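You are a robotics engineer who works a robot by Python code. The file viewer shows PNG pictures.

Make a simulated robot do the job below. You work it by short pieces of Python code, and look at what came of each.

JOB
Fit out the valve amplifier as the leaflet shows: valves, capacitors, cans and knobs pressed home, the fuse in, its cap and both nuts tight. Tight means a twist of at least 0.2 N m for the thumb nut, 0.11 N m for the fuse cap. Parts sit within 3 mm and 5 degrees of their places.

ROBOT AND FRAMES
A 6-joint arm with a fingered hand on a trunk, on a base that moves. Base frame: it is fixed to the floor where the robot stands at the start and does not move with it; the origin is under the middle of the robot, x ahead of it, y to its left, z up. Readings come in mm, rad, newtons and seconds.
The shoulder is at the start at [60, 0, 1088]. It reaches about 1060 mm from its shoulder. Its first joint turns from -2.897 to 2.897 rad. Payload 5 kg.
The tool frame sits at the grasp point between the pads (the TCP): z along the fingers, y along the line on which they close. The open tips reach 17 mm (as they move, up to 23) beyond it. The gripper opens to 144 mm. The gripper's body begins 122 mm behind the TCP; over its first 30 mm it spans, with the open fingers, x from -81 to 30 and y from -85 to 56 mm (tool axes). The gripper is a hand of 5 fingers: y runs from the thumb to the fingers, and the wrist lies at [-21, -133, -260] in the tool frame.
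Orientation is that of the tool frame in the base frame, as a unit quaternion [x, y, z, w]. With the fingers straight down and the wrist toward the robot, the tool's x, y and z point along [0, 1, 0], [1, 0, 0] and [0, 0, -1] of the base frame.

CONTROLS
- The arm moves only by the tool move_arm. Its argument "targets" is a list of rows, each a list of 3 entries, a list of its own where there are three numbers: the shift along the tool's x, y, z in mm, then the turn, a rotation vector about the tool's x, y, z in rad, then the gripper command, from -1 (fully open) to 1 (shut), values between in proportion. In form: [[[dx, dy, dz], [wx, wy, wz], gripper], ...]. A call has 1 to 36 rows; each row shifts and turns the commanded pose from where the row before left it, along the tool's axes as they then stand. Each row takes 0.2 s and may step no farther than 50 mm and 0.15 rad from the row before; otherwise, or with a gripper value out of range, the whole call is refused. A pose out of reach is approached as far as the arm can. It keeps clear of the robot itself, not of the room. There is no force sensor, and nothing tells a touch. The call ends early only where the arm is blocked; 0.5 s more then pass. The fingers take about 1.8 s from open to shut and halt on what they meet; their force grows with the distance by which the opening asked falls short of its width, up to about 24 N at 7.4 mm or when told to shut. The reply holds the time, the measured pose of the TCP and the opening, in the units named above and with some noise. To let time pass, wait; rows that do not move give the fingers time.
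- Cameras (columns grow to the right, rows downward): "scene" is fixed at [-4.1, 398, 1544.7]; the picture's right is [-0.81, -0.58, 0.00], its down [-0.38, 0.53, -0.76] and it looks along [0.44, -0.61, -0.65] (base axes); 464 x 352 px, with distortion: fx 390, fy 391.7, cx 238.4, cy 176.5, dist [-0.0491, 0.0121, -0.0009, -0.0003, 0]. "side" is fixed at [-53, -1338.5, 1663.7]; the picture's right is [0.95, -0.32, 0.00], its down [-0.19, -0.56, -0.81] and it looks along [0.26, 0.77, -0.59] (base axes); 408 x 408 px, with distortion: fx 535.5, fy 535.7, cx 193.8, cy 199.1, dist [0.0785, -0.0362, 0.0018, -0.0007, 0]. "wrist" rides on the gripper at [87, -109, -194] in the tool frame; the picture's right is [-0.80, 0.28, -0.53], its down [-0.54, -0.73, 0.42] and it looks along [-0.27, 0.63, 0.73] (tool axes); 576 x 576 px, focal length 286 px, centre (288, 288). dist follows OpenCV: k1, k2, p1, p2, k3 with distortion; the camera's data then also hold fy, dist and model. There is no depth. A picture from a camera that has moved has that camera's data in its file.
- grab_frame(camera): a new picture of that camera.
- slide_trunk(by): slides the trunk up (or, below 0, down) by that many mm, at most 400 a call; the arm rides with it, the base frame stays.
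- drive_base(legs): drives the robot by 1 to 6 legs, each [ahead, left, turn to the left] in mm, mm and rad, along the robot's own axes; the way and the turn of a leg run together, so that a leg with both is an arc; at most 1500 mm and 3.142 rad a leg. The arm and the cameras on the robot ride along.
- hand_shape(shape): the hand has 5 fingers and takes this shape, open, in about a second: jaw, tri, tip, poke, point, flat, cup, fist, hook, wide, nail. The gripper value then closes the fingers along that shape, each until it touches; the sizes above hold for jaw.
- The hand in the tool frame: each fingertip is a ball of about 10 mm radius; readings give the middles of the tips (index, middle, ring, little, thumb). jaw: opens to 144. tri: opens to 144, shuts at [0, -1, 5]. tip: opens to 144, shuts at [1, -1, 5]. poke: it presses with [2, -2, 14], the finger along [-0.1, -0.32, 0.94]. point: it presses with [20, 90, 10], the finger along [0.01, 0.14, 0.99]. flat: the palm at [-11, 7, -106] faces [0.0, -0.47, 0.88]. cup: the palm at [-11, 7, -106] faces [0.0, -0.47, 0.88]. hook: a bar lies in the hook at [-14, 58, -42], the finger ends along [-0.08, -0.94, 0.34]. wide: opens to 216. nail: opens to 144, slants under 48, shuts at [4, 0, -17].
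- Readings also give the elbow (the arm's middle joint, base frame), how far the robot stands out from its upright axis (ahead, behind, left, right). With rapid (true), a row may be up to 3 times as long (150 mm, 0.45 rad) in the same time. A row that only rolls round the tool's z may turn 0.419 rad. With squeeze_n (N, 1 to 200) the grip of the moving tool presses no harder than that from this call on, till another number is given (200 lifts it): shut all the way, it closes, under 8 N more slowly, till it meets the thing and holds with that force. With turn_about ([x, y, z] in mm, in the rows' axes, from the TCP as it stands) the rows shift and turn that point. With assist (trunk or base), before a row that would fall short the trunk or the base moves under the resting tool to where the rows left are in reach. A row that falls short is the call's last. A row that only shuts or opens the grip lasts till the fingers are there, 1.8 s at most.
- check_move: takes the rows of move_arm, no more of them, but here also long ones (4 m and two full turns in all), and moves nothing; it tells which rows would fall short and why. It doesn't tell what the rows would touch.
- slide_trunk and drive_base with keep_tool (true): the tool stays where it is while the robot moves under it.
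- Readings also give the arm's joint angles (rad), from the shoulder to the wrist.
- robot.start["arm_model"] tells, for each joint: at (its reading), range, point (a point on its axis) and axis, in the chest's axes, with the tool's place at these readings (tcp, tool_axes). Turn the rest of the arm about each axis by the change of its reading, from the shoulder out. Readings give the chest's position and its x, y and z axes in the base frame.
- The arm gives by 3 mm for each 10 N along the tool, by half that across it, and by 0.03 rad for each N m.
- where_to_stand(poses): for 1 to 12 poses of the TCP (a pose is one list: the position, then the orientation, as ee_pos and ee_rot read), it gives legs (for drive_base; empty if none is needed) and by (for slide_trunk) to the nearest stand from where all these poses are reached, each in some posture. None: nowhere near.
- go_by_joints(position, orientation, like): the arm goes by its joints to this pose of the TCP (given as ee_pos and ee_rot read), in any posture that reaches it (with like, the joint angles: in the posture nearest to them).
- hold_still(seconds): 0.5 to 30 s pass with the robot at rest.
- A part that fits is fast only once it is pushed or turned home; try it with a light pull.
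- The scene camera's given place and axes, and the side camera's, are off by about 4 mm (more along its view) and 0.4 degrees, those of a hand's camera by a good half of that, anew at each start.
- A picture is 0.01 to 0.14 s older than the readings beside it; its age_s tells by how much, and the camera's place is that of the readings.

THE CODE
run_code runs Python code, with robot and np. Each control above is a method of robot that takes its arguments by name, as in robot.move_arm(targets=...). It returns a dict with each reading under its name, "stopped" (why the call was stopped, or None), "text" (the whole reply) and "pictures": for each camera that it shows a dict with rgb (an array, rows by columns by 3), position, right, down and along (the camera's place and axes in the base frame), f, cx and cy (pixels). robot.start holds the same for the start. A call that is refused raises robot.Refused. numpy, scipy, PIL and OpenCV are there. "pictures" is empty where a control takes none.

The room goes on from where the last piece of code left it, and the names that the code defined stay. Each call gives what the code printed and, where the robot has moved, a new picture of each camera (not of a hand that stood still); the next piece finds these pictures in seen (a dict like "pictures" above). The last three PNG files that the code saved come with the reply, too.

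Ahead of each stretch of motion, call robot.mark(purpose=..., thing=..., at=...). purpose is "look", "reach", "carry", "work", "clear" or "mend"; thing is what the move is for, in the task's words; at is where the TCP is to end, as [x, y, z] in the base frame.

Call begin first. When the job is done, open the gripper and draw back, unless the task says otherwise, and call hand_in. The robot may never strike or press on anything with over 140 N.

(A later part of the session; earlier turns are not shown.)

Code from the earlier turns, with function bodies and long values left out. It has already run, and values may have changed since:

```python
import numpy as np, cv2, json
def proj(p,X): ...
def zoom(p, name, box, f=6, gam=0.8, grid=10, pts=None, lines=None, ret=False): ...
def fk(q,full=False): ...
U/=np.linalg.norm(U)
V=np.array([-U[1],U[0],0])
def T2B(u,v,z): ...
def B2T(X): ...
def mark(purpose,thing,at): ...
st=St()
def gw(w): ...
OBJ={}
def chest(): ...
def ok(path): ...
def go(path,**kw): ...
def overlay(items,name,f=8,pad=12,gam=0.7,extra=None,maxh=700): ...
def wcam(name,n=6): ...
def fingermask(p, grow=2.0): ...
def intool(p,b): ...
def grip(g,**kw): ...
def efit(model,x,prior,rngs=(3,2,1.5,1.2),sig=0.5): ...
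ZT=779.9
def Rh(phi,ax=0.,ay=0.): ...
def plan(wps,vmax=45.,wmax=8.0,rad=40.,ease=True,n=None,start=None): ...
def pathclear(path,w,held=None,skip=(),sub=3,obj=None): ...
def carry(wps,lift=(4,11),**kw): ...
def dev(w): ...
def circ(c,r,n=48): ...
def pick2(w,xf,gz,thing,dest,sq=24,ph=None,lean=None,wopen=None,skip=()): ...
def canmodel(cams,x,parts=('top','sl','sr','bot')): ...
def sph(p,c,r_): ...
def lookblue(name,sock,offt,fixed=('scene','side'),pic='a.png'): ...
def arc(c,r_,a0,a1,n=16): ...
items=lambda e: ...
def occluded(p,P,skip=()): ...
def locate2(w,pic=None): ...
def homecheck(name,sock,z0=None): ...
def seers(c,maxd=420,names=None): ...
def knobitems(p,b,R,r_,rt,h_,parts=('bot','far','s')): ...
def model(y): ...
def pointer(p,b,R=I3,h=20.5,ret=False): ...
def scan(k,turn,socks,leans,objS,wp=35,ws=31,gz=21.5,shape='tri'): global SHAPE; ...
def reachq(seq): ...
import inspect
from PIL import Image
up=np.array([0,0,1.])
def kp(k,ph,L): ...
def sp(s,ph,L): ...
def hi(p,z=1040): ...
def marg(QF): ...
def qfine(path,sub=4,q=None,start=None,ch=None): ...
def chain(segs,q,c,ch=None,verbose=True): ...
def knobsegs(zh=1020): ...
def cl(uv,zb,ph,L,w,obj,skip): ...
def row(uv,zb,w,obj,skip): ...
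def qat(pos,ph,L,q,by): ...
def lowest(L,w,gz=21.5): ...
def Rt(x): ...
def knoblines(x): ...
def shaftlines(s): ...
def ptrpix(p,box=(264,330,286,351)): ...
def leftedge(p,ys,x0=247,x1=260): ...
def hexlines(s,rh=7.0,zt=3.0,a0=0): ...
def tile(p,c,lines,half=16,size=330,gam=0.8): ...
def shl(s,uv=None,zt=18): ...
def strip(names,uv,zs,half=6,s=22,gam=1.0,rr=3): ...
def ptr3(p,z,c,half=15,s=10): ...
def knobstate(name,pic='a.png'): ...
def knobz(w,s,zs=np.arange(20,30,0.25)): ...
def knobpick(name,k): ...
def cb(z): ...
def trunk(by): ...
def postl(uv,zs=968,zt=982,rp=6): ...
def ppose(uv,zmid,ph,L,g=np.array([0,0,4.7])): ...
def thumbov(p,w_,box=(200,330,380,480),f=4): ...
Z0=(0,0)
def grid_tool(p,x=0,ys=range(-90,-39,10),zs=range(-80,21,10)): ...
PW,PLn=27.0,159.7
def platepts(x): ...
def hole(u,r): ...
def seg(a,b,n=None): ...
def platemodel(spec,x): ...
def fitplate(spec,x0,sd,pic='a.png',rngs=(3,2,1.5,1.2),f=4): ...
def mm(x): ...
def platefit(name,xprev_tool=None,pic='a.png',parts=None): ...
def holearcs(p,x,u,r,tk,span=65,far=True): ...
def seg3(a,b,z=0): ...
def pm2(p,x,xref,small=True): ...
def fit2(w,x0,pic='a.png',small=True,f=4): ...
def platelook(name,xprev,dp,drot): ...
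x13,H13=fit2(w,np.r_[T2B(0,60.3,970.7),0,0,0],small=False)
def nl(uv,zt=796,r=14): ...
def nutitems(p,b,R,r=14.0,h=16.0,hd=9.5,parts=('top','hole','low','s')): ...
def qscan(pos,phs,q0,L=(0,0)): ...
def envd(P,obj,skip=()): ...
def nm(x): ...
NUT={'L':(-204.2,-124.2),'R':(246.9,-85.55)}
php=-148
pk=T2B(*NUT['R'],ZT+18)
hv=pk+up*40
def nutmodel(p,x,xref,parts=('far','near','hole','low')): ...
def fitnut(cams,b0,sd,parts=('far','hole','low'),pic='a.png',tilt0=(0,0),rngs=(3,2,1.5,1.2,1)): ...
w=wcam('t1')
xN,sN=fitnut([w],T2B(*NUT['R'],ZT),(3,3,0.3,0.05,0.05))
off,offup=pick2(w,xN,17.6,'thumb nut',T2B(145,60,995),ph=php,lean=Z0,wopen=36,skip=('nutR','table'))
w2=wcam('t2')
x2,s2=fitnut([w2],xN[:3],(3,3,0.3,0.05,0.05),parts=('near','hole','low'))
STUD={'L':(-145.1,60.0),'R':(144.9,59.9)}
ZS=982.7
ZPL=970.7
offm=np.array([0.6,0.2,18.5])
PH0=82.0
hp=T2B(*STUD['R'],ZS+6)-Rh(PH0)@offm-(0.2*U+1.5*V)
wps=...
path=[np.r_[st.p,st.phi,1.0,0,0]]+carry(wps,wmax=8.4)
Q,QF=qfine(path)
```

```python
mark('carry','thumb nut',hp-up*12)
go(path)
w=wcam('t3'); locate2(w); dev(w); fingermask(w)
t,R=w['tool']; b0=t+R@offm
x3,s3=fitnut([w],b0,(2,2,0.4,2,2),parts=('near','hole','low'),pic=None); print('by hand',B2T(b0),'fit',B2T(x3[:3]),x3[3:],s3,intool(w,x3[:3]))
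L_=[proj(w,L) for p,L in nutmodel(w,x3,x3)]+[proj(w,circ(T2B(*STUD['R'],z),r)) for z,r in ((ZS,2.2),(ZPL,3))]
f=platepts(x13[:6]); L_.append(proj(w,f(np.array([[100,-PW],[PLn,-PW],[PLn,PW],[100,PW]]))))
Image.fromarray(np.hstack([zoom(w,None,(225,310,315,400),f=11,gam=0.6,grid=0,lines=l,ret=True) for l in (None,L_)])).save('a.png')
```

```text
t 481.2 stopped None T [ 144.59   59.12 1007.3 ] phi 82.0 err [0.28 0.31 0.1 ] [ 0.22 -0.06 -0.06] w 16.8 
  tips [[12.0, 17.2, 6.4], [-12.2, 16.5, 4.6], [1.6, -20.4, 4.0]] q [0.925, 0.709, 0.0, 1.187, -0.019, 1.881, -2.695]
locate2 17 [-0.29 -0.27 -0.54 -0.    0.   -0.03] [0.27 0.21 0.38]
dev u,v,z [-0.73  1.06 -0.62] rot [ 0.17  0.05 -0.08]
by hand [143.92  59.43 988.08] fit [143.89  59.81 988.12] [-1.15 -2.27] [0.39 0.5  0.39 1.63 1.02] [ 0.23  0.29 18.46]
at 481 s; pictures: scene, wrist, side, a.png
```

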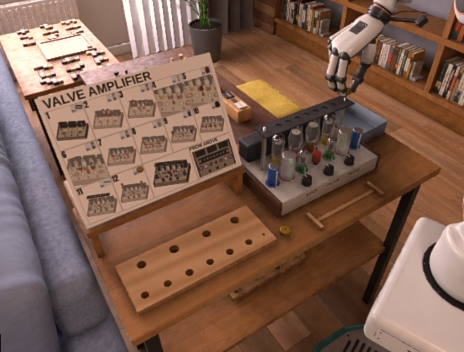

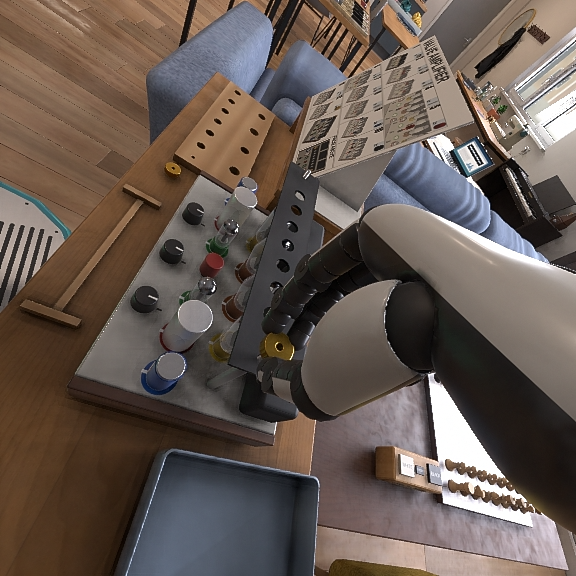

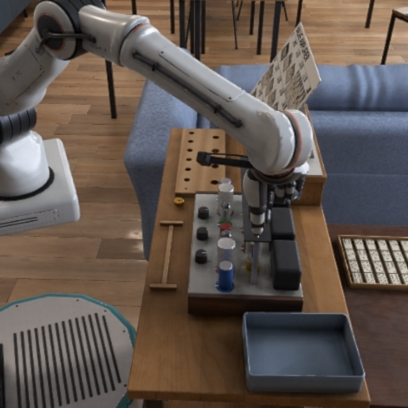

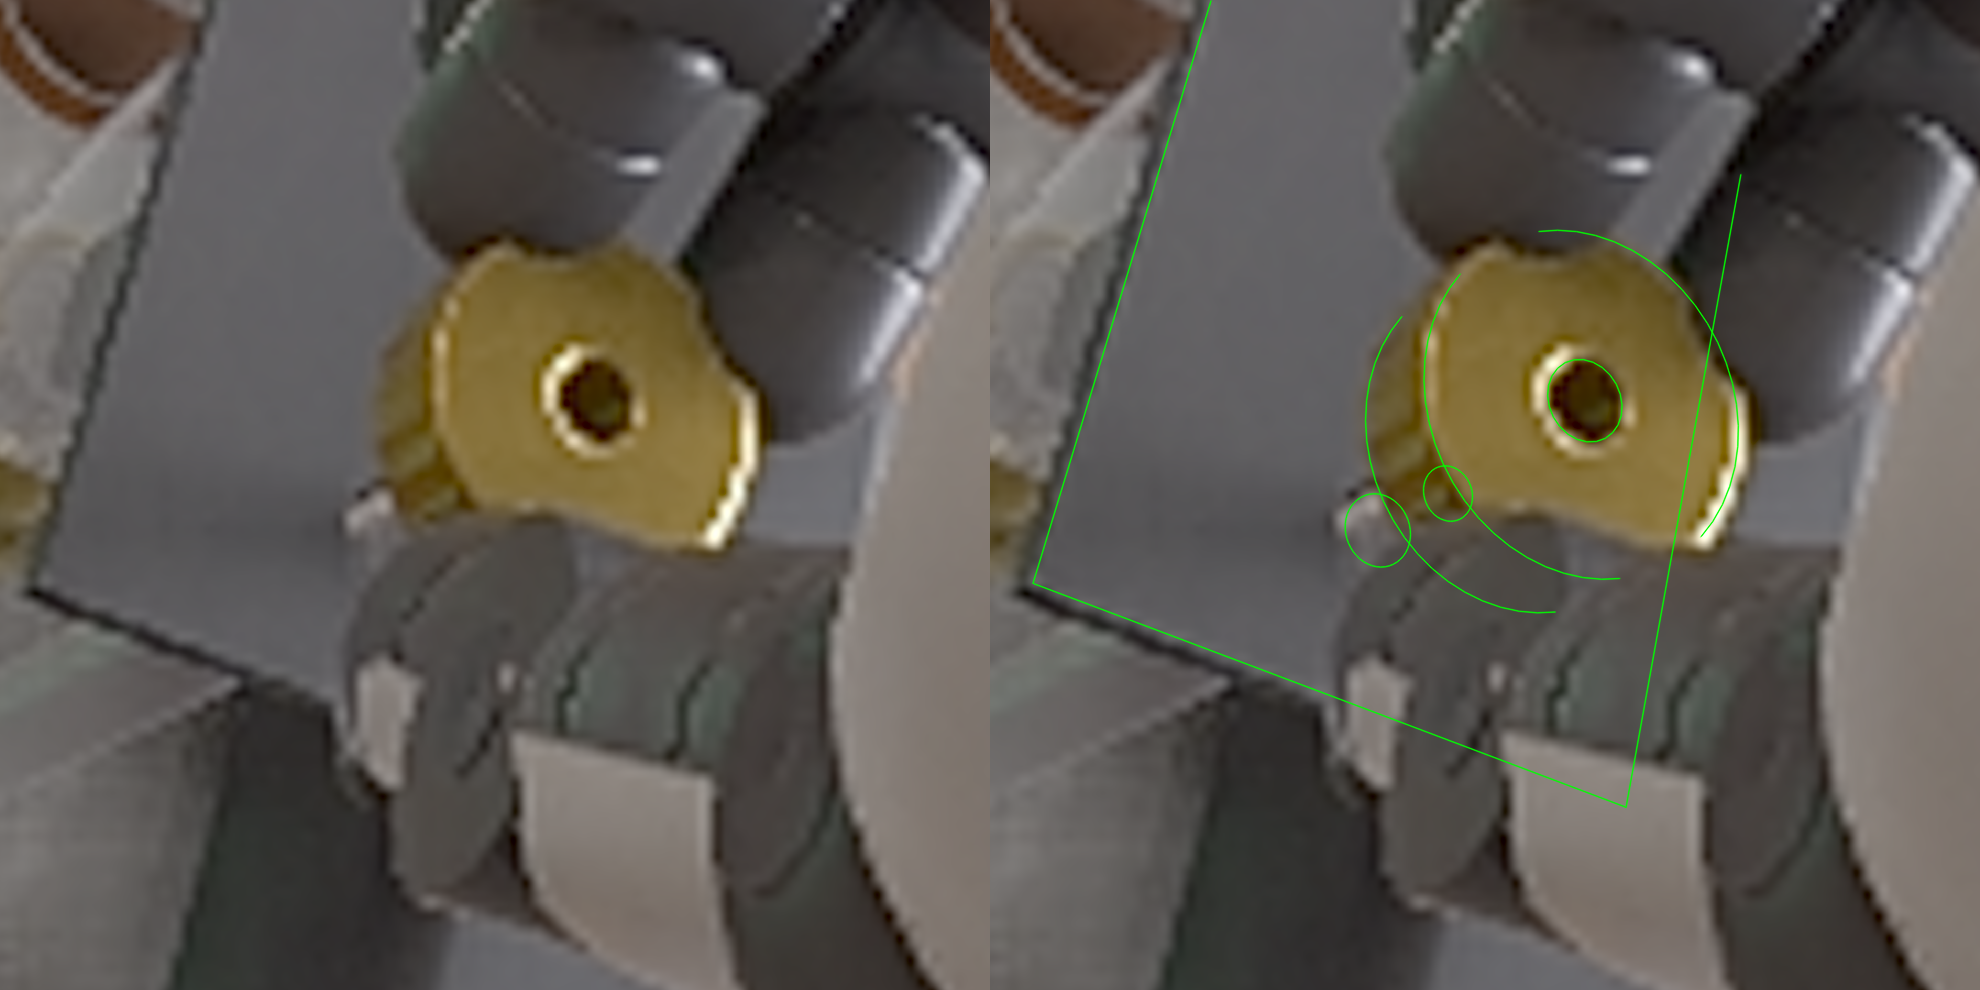

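```python
offm=np.array([0.45,0.25,18.5])
b0=w['tool'][0]+w['tool'][1]@offm; e=T2B(*STUD['R'],b0[2])-b0
p0=st.p+e; zb0=b0[2]
mark('work','thumb nut',p0-up*(zb0-ZPL))
go([np.r_[p0-up*(zb0-z),PH0,1.0,0,0] for z in (985.5,983,981,979.5,978.2)])
def nutstate(name,k,pic='a.png',loc=True):
    w=wcam(name)
    if loc: locate2(w)
    dev(w); fingermask(w); t,R=w['tool']; b0=t+R@offm
    x3,s3=fitnut([w],b0,(2,2,0.4,2,2),parts=('near','hole','low'),pic=None)
    print('by hand',B2T(b0),'fit',B2T(x3[:3]),x3[3:],'in tool',intool(w,x3[:3]))
    if pic:
        L_=[proj(w,L) for p,L in nutmodel(w,x3,x3)]+[proj(w,circ(T2B(*STUD[k],z),r)) for z,r in ((ZS,2.2),(ZPL,3))]
        Image.fromarray(np.hstack([zoom(w,None,(240,315,310,385),f=11,gam=0.6,grid=0,lines=l,ret=True) for l in (None,L_)])).save(pic)
    return w,x3
w,x3=nutstate('t4','R')
```

```text
t 482.5 stopped None T [144.77  60.04 995.8 ] phi 82.0 err [ 1.15  0.86 -1.52] [ 0.25  0.05 -0.06] w 16.8 
  tips [[11.3, 16.7, 4.7], [-13.4, 16.8, 4.8], [-0.6, -20.6, 3.5]] q [0.927, 0.719, 0.0, 1.194, -0.009, 1.861, -2.695]
locate2 17 [-0.69 -0.99 -0.2  -0.01  0.01 -0.03] [0.25 0.2  0.38]
dev u,v,z [-0.58  1.04 -1.26] rot [ 0.19  0.13 -0.13]
by hand [145.05  59.85 977.56] fit [144.98  60.49 977.61] [-1.06 -2.74] in tool [-0.17  0.41 18.45]
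at 483 s; pictures: scene, wrist, side, a.png
```

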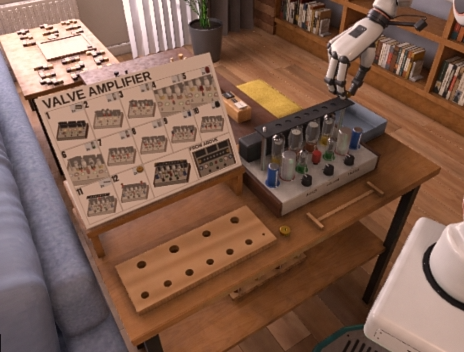

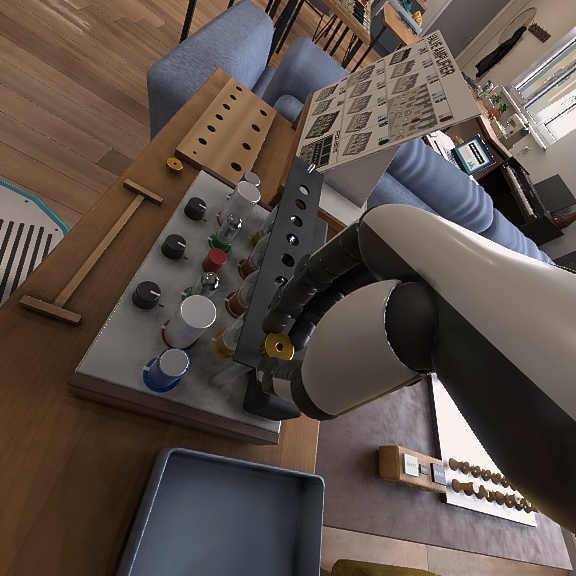

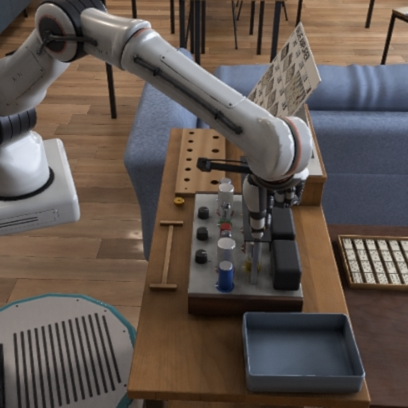

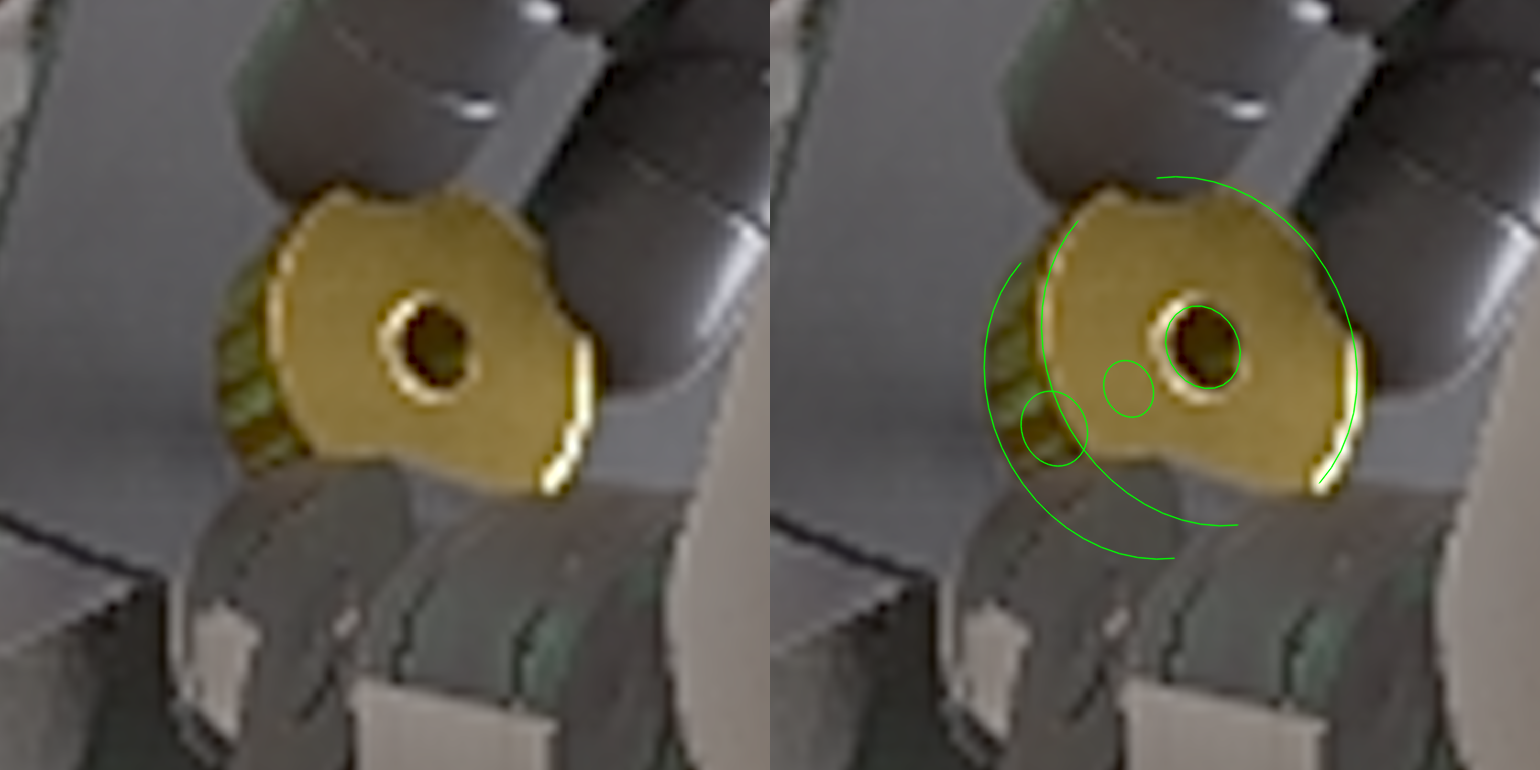

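```python
p0=st.p.copy()
go([np.r_[p0-up*d,PH0,1.0,0,0] for d in (1.5,3.0)])
w,x3=nutstate('t5','R')
```

```text
t 483.1 stopped None T [145.    59.71 994.1 ] phi 82.0 err [ 0.75  0.76 -0.22] [ 0.25  0.05 -0.06] w 16.8 
  tips [[11.3, 16.7, 4.7], [-13.4, 16.8, 4.8], [-0.6, -20.6, 3.5]] q [0.929, 0.724, 0.0, 1.192, -0.007, 1.859, -2.697]
locate2 17 [-0.24 -1.01 -0.63 -0.01  0.   -0.11] [0.25 0.2  0.38]
dev u,v,z [-0.11  1.28  0.04] rot [ 0.2   0.1  -0.14]
by hand [145.51  60.1  975.86] fit [145.23  60.73 975.91] [-1.03 -2.76] in tool [-0.13  0.62 18.45]
at 483 s; pictures: scene, wrist, side, a.png
```

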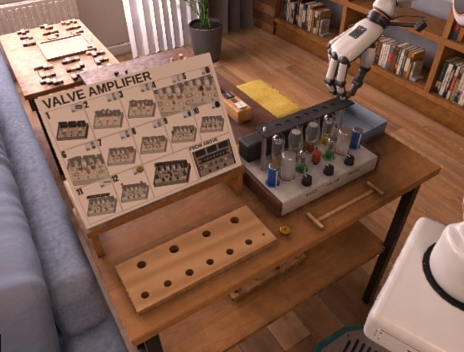

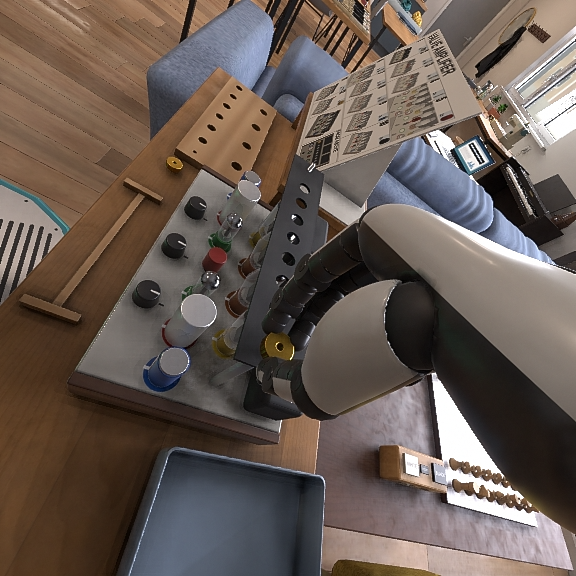

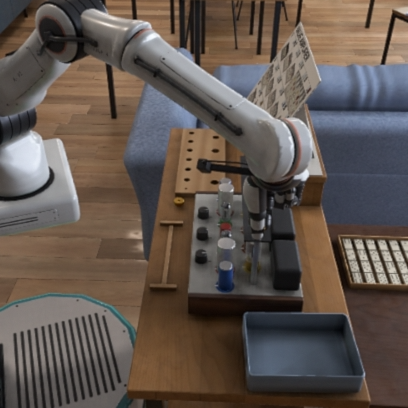

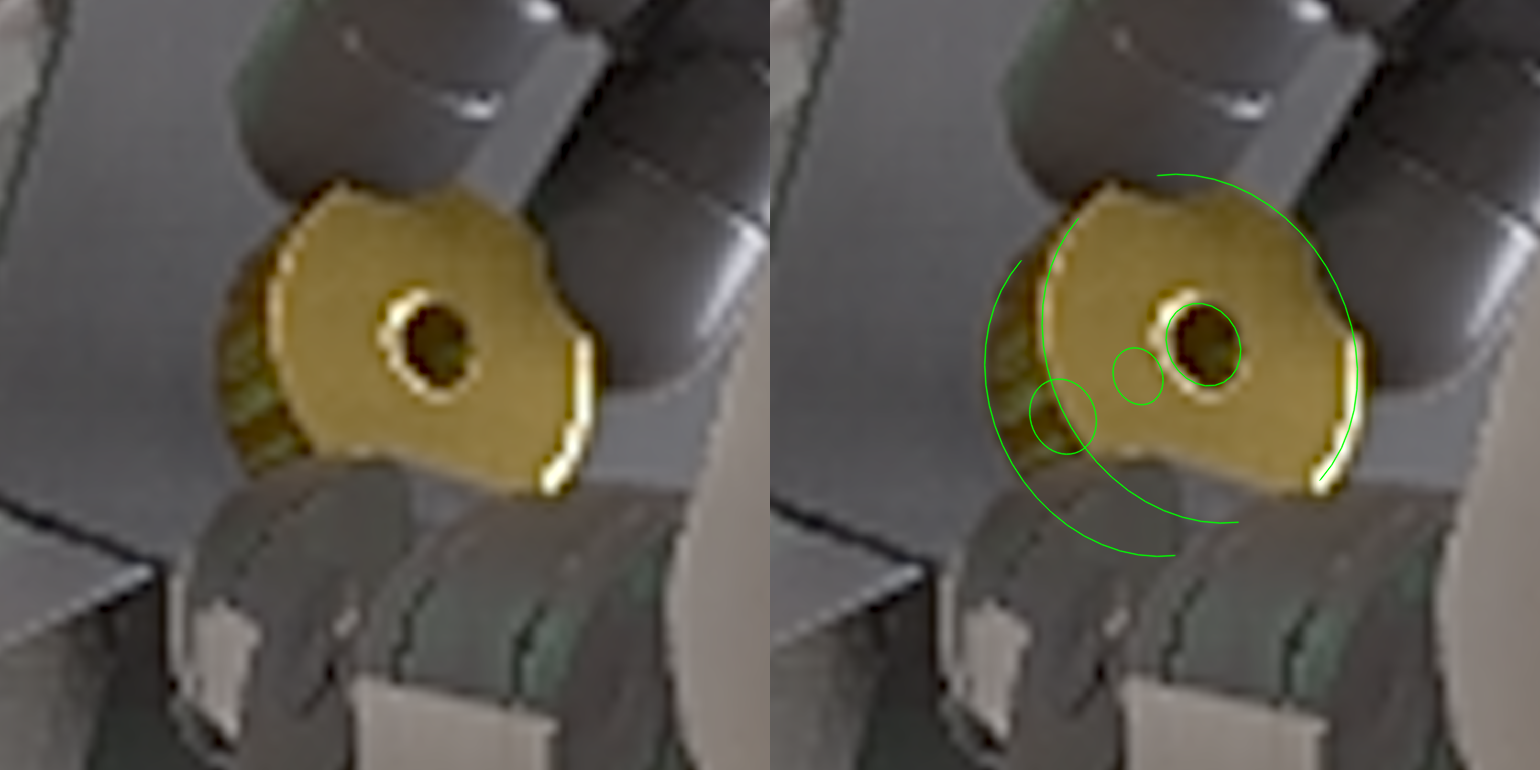

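```python
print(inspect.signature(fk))
c0,h0=chest()
GR=np.arange(-175,96,1.0)
QT={}
for k,q0 in (('R',[0.7,0.4,0,1.8,-0.5,1.0,-0.3]),('L',[0.2,0.3,0,1.9,-0.5,0.8,-0.3])):
    o=qscan(T2B(*STUD[k],991),GR,q0); QT[k]=np.array([o[int(p)] for p in GR])
def phis(k,a,b,dq,dph):
    d=np.maximum(np.abs(np.diff(QT[k],axis=0)).max(1)/dq,1.0/dph); s=np.r_[0,np.cumsum(d)]
    sa,sb=np.interp([a,b],GR,s); n=int(np.ceil(abs(sb-sa)))+1
    wgt=np.ones(n); wgt[0]=0.5; wgt[-1]=0.5
    return np.interp(sa+(sb-sa)*np.cumsum(wgt)/wgt.sum(),s,GR)
def wobble(k,ph0,phl,tau=0.12):
    P_=np.r_[ph0,phl]; tt=np.arange(len(P_))*0.2; t=np.arange(0,tt[-1]+1,0.01)
    ta=np.arange(0,tt[-1]+1.1,0.1); pa=np.interp(ta,tt,P_); qa=np.array([np.interp(pa,GR,QT[k][:,j]) for j in range(7)]).T
    q=np.array([np.interp(t,ta,qa[:,j]) for j in range(7)]).T; y=q[0].copy(); E=[]
    for x in q:
        y+=(x-y)*0.01/tau; E.append(y.copy())
    P=np.array([fk(e)[0] for e in E[::4]]); return np.abs(P-P[0]).max(0).round(2)
for dq,dph in ((0.25,12),(0.33,16),(0.45,22)):
    pl=phis('R',82,-165,dq,dph); print(dq,dph,len(pl),wobble('R',82,pl))
```

```text
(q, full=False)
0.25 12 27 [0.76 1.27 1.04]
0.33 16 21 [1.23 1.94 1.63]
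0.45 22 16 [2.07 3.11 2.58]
at 483 s; pictures: none, as the robot has not moved
```

```python
DEVM=np.array([0.0,1.4]); OFFN=np.array([0.15,0.2,0.0])
def npose(k,ph,z):
    c=T2B(STUD[k][0]-DEVM[0],STUD[k][1]-DEVM[1],z); return c-Rh(ph)@OFFN
def turn(k,ph1,z1,dq=0.27,dph=14,g=1.0,**kw):
    ph0=st.phi; z0=st.p[2]; pl=phis(k,ph0,ph1,dq,dph); e0=st.p-npose(k,ph0,z0)
    path=[np.r_[npose(k,p,z0+(z1-z0)*(p-ph0)/(ph1-ph0))+e0*max(0,1-(i+1)/4),p,g,0,0] for i,p in enumerate(pl)]
    return go(path,rapid=True,**kw)
print(B2T(st.p),B2T(npose('R',82,st.p[2])))
mark('work','thumb nut',npose('R',-165,st.p[2]-1.2))
turn('R',-165,st.p[2]-1.3)
w,x3=nutstate('t6','R')
```

```text
[145.99  59.28 994.32] [145.12  58.62 994.32]
t 488.4 stopped None T [144.79  58.87 993.7 ] phi -165.0 err [ 0.17 -0.16  0.68] [-0.15  0.17  0.07] w 16.0 
  tips [[11.3, 16.7, 4.7], [-12.2, 15.3, 4.9], [-0.6, -20.6, 3.5]] q [0.599, 0.855, 0.0, 0.974, -1.227, 2.41, 1.723]
locate2 7 [ 0.58 -1.26  0.02 -0.03 -0.02 -0.05] [0.28 0.21 0.32]
dev u,v,z [0.5  1.49 0.78] rot [-0.26  0.11  0.02]
by hand [145.79  60.02 975.3 ] fit [145.98  59.63 975.37] [2.06 0.76] in tool [ 0.53  0.68 18.43]
at 488 s; pictures: scene, wrist, side, a.png
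```

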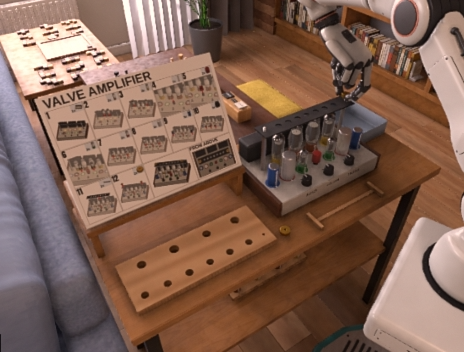

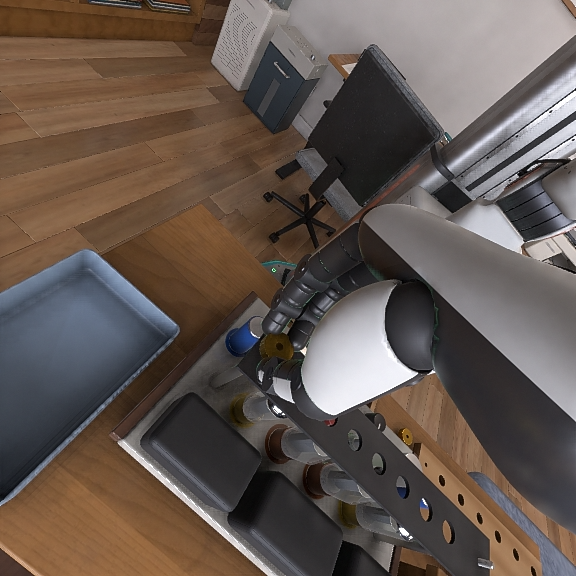

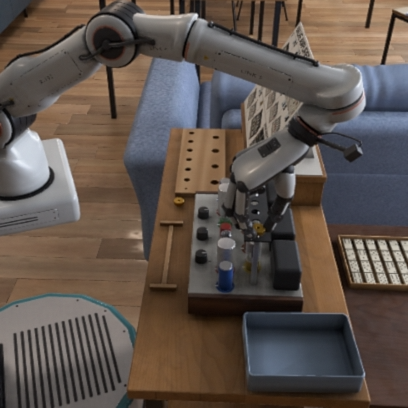

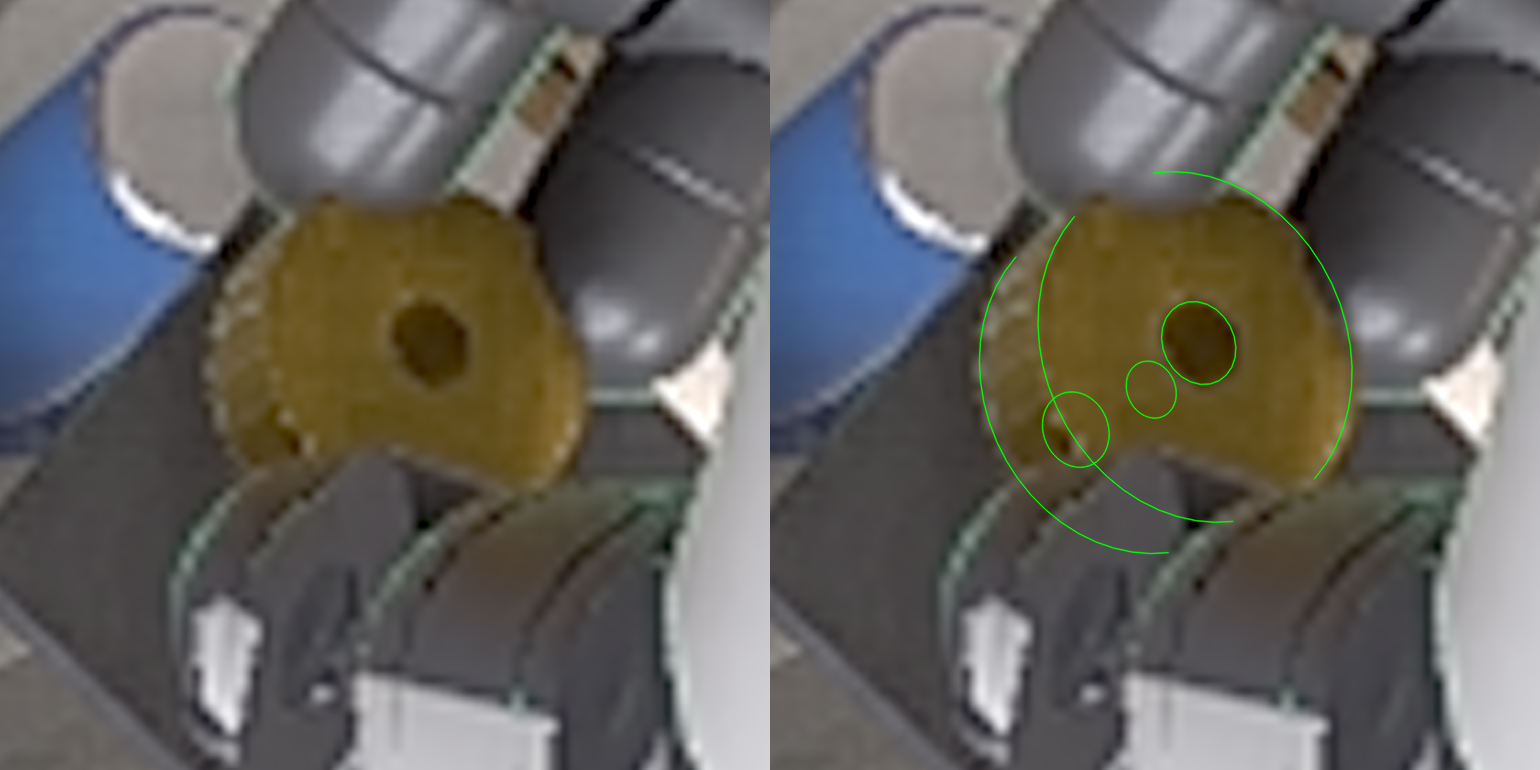

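```python
def dzf(ph): return 0.1+1.2*np.cos(np.radians(ph+45))
def turn(k,ph1,za1,dq=0.27,dph=14,g=1.0,pre=(),post=(),**kw):
    "za1: true TCP height wanted at the end"
    ph0=st.phi; za0=st.p[2]+dzf(ph0); pl=phis(k,ph0,ph1,dq,dph); e0=st.p-npose(k,ph0,st.p[2])
    path=list(pre)+[np.r_[npose(k,p,za0+(za1-za0)*(p-ph0)/(ph1-ph0)-dzf(p))+e0*max(0,1-(i+1)/4),p,g,0,0] for i,p in enumerate(pl)]
    return go(path+list(post),rapid=True,**kw)
def nutz(w,k,zg,parts=('far','hole','low'),pic=None):
    "free upright nut: returns fit with z held at zg, and the z that centres it on the stud"
    x,s=fitnut([w],T2B(*STUD[k],zg),(2,2,0.02,0.02,0.02),parts=parts,pic=pic)
    top=x[:3]+up*16.8; d=top-np.array(w['position']); d=d/-d[2]; dh=B2T(top+d)[:2]-B2T(top)[:2]
    e=B2T(x[:3])[:2]-STUD[k]; dz=(e@dh)/(dh@dh)
    return B2T(x[:3]), zg+dz, (e[0]*dh[1]-e[1]*dh[0])/np.hypot(*dh)
grip(gw(36))
w=wcam('t7'); locate2(w); dev(w); fingermask(w); print(nutz(w,'R',975.0,pic='b.png'))
turn('R',84,992.6,dq=0.38,dph=19,g=gw(36))
w=wcam('t8'); locate2(w); dev(w); fingermask(w); print(nutz(w,'R',975.0,pic='a.png'))
```

```text
t 489.9 stopped None T [144.2   59.29 992.1 ] phi -165.0 err [ 0.77  0.24 -0.92] [-0.08  0.09  0.07] w 36.6 
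  tips [[12.1, 27.8, 5.3], [-12.2, 28.4, 4.6], [-0.7, -30.6, 4.0]] q [0.599, 0.857, 0.0, 0.97, -1.223, 2.41, 1.717]
locate2 7 [ 0.24 -1.32  0.34  0.02 -0.05  0.05] [0.28 0.21 0.33]
dev u,v,z [ 0.2   1.97 -0.06] rot [ 0.02 -0.03  0.23]
(array([145.29,  60.94, 975.  ]), np.float64(973.4177013200347), np.float64(0.03216701487400047))
t 494.1 stopped None T [144.51  58.22 994.  ] phi 84.0 err [-0.16  0.71  0.74] [ 0.03 -0.36 -0.06] w 37.3 
  tips [[12.1, 27.8, 5.3], [-12.2, 28.4, 4.6], [-0.7, -30.6, 4.0]] q [0.925, 0.731, 0.0, 1.182, -0.023, 1.88, -2.735]
locate2 17 [ 0.09 -1.61 -0.59 -0.05 -0.01  0.01] [0.25 0.19 0.38]
dev u,v,z [ 0.62  1.96 -0.03] rot [ 0.07 -0.33 -0.11]
(array([145.48,  59.53, 975.  ]), np.float64(974.0448579590212), np.float64(0.12790303682374066))
at 494 s; pictures: scene, wrist, side, b.png, a.png
```

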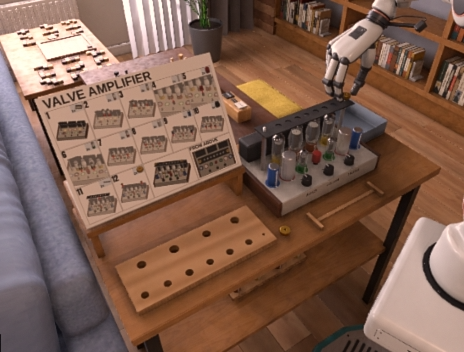

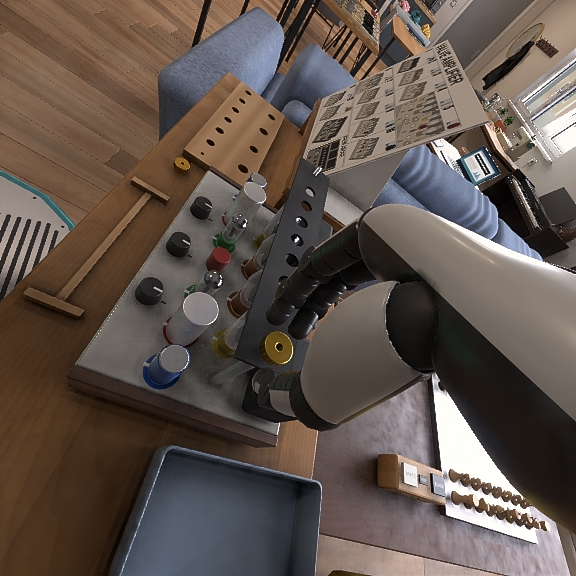

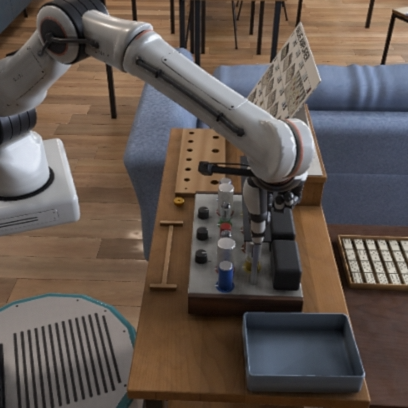

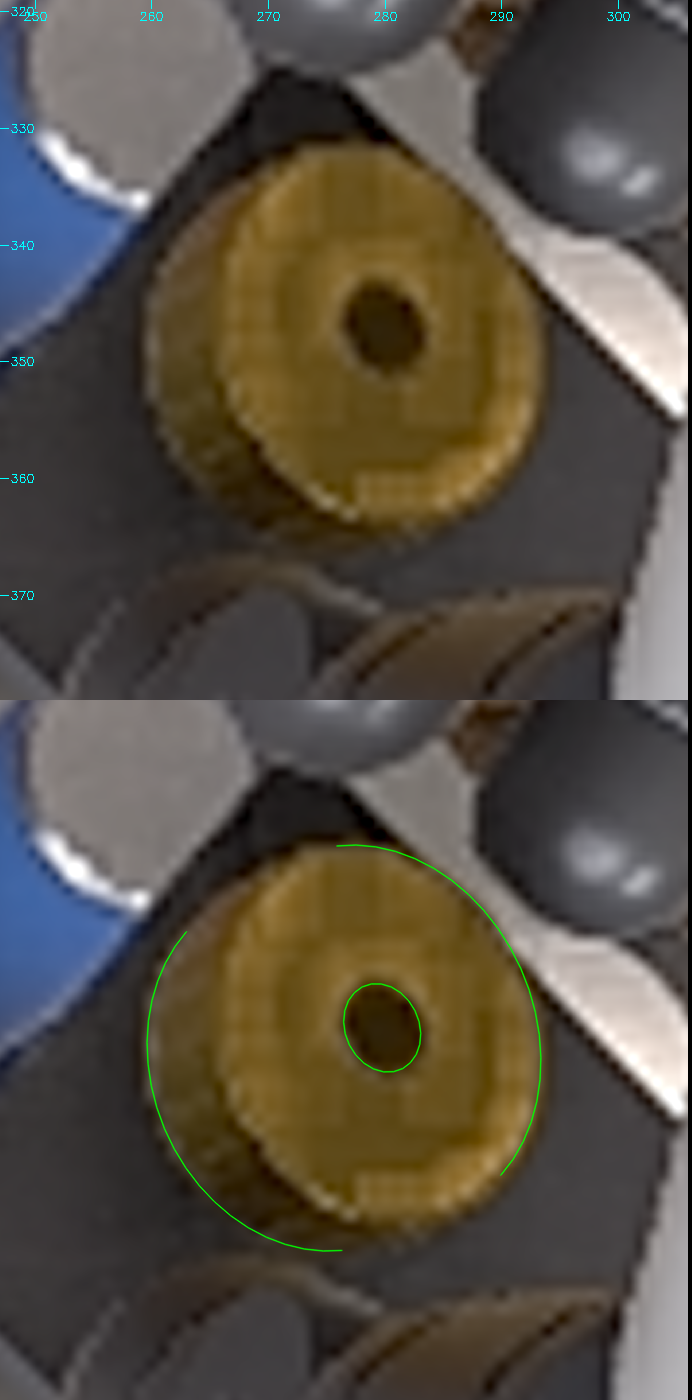

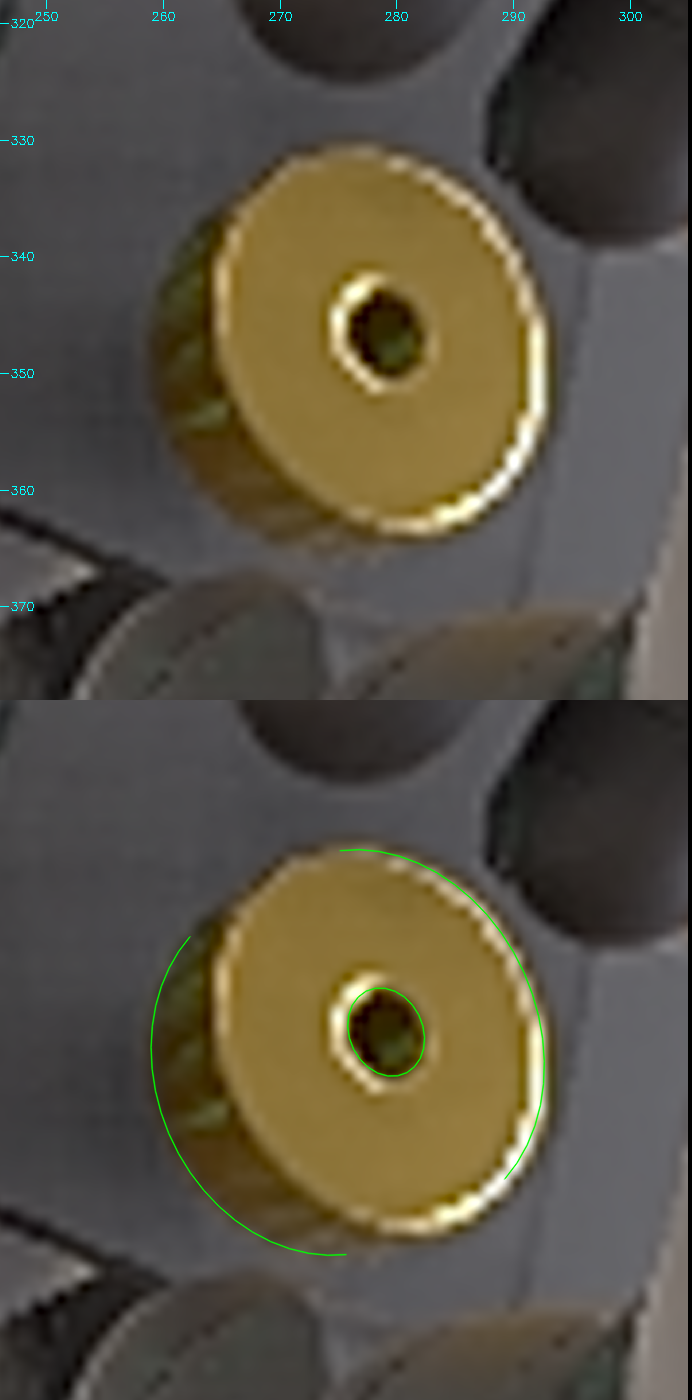

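```python
DEVM=np.array([0.25,1.7])
def dzf(ph): return 0.3+0.6*np.cos(np.radians(ph+45))
def fwd(k,za0,za1,ph1=-165,name=None,**kw):
    p=npose(k,st.phi,za0-dzf(st.phi))
    go([np.r_[p,st.phi,st.g,0,0]] if abs(p[2]-st.p[2])>0.5 else [np.r_[st.p,st.phi,st.g,0,0]][:0] or [np.r_[p,st.phi,1.0,0,0]],quiet=True,squeeze_n=24)
    if st.g<1: grip(1.0,squeeze_n=24,quiet=True) if False else go([np.r_[p,st.phi,1.0,0,0]],quiet=True,squeeze_n=24)
    mark('work','thumb nut',npose(k,ph1,za1))
    turn(k,ph1,za1,**kw)
    w=wcam(name); locate2(w); dev(w); return w
w=fwd('R',991.2,990.2,name='t9')
zoom(w,'a.png',(240,315,310,385),f=10,gam=0.6,grid=0)
```

```text
t 501.1 stopped None T [144.66  60.32 990.7 ] phi -165.0 err [ 1.76 -0.9   0.5 ] [-0.49  0.03 -0.09] w 17.5 
  tips [[13.1, 17.3, 5.9], [-13.1, 17.0, 5.3], [0.2, -20.2, 4.0]] q [0.597, 0.857, 0.0, 0.976, -1.215, 2.396, 1.74]
locate2 7 [ 0.24 -1.04 -0.23 -0.04  0.01 -0.09] [0.28 0.21 0.32]
dev u,v,z [0.28 2.93 0.18] rot [-0.53  0.04 -0.2 ]
at 501 s; pictures: scene, wrist, side, a.png
```

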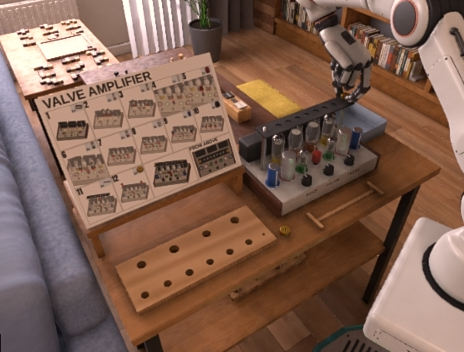

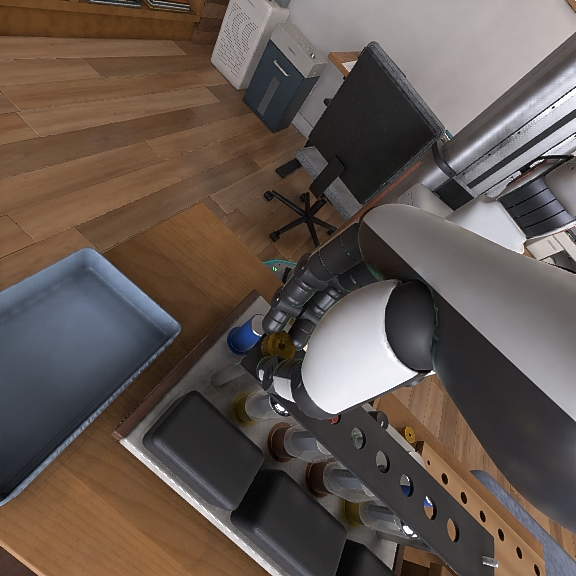

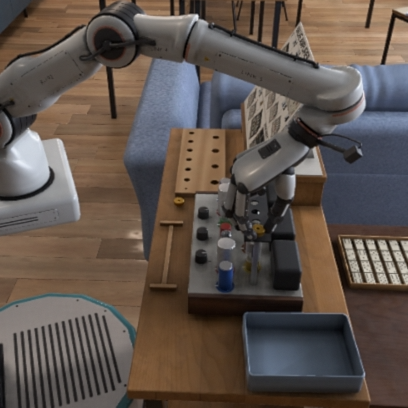

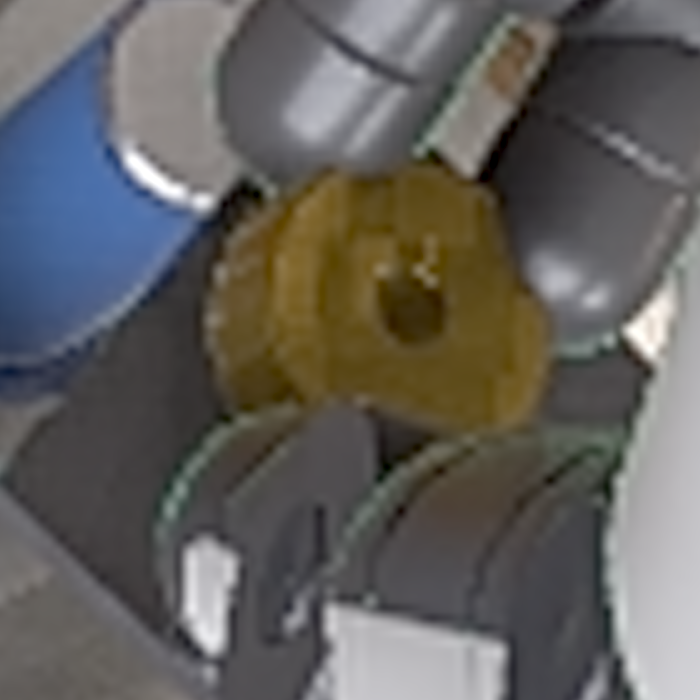

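```python
w=wcam('t10'); locate2(w); dev(w); fingermask(w); print(w['r']['time_s'],w['r']['fingertips'],w['r']['ee_pos'])
print(nutz(w,'R',973.0,parts=('near','hole','low'),pic='a.png'))
```

```text
locate2 7 [ 0.24 -1.03 -0.25 -0.04  0.01 -0.09] [0.28 0.21 0.32]
dev u,v,z [0.27 2.93 0.16] rot [-0.53  0.04 -0.2 ]
501.1 [[13.1, 17.3, 5.9], [-13.1, 17.0, 5.3], [-36.0, -6.7, -93.2], [-52.9, -7.1, -100.5], [0.2, -20.2, 4.0]] [331.7, -594.6, 990.7]
(array([145.  ,  60.24, 973.  ]), np.float64(972.4980143678347), np.float64(0.036281141261768554))
at 501 s; pictures: a.png
```

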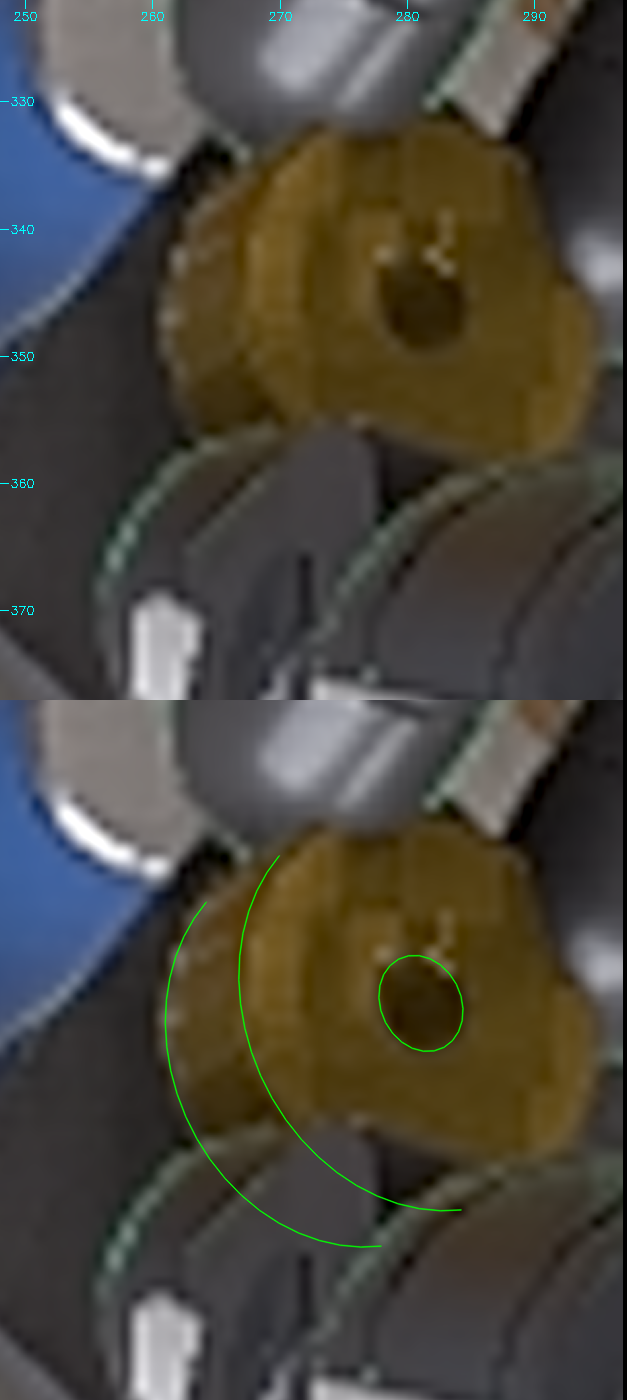

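```python
OFFN=np.array([0.2,0.55,0.0])
def back(k,za,name,ph=84,zg=972.0):
    go([np.r_[st.p,st.phi,gw(36),0,0]],quiet=True)
    w=wcam(name+'o'); locate2(w); fingermask(w); a=nutz(w,k,zg); dev(w)
    mark('reach','thumb nut',npose(k,ph,za))
    turn(k,ph,za,dq=0.38,dph=19,g=gw(36),quiet=True)
    w=wcam(name); locate2(w); dev(w); fingermask(w); b=nutz(w,k,zg)
    print('free nut z: %.2f %.2f  cross %.2f %.2f'%(a[1],b[1],a[2],b[2]))
    return w,(a[1]+b[1])/2
def fwd(k,za1,ph1=-165,name=None,**kw):
    go([np.r_[st.p,st.phi,1.0,0,0]],quiet=True,squeeze_n=24)
    mark('work','thumb nut',npose(k,ph1,za1))
    turn(k,ph1,za1,**kw)
    w=wcam(name); locate2(w); dev(w); fingermask(w); return w
w,zn=back('R',990.1,'t11')
w=fwd('R',989.3,name='t12'); print(nutz(w,'R',972.0,parts=('near','hole','low'),pic='a.png'))
```

```text
locate2 7 [ 0.26 -0.6  -0.18 -0.01 -0.01  0.03] [0.28 0.21 0.32]
dev u,v,z [0.61 2.05 0.09] rot [-0.11 -0.05 -0.09]
locate2 17 [-0.63 -0.97 -0.9  -0.03  0.02 -0.13] [0.24 0.19 0.38]
dev u,v,z [ 1.21  1.57 -0.47] rot [-0.01  0.02  0.08]
free nut z: 972.66 972.78  cross -0.00 -0.00
t 513.5 stopped None T [145.65  59.42 987.9 ] phi -165.0 err [ 0.21 -1.51 -1.4 ] [-0.55  0.27 -0.09] w 18.8 
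  tips [[12.7, 17.1, 5.4], [-12.4, 16.7, 4.7], [-0.1, -19.6, 5.2]] q [0.599, 0.862, 0.0, 0.972, -1.22, 2.402, 1.737]
locate2 7 [ 1.76 -0.77  0.55  0.07 -0.1   0.14] [0.28 0.2  0.32]
dev u,v,z [ 1.28  2.89 -0.1 ] rot [-0.43  0.18 -0.03]
(array([144.97,  60.02, 972.  ]), np.float64(971.8099912107152), np.float64(-0.016962186879331455))
at 514 s; pictures: scene, wrist, side, a.png
```

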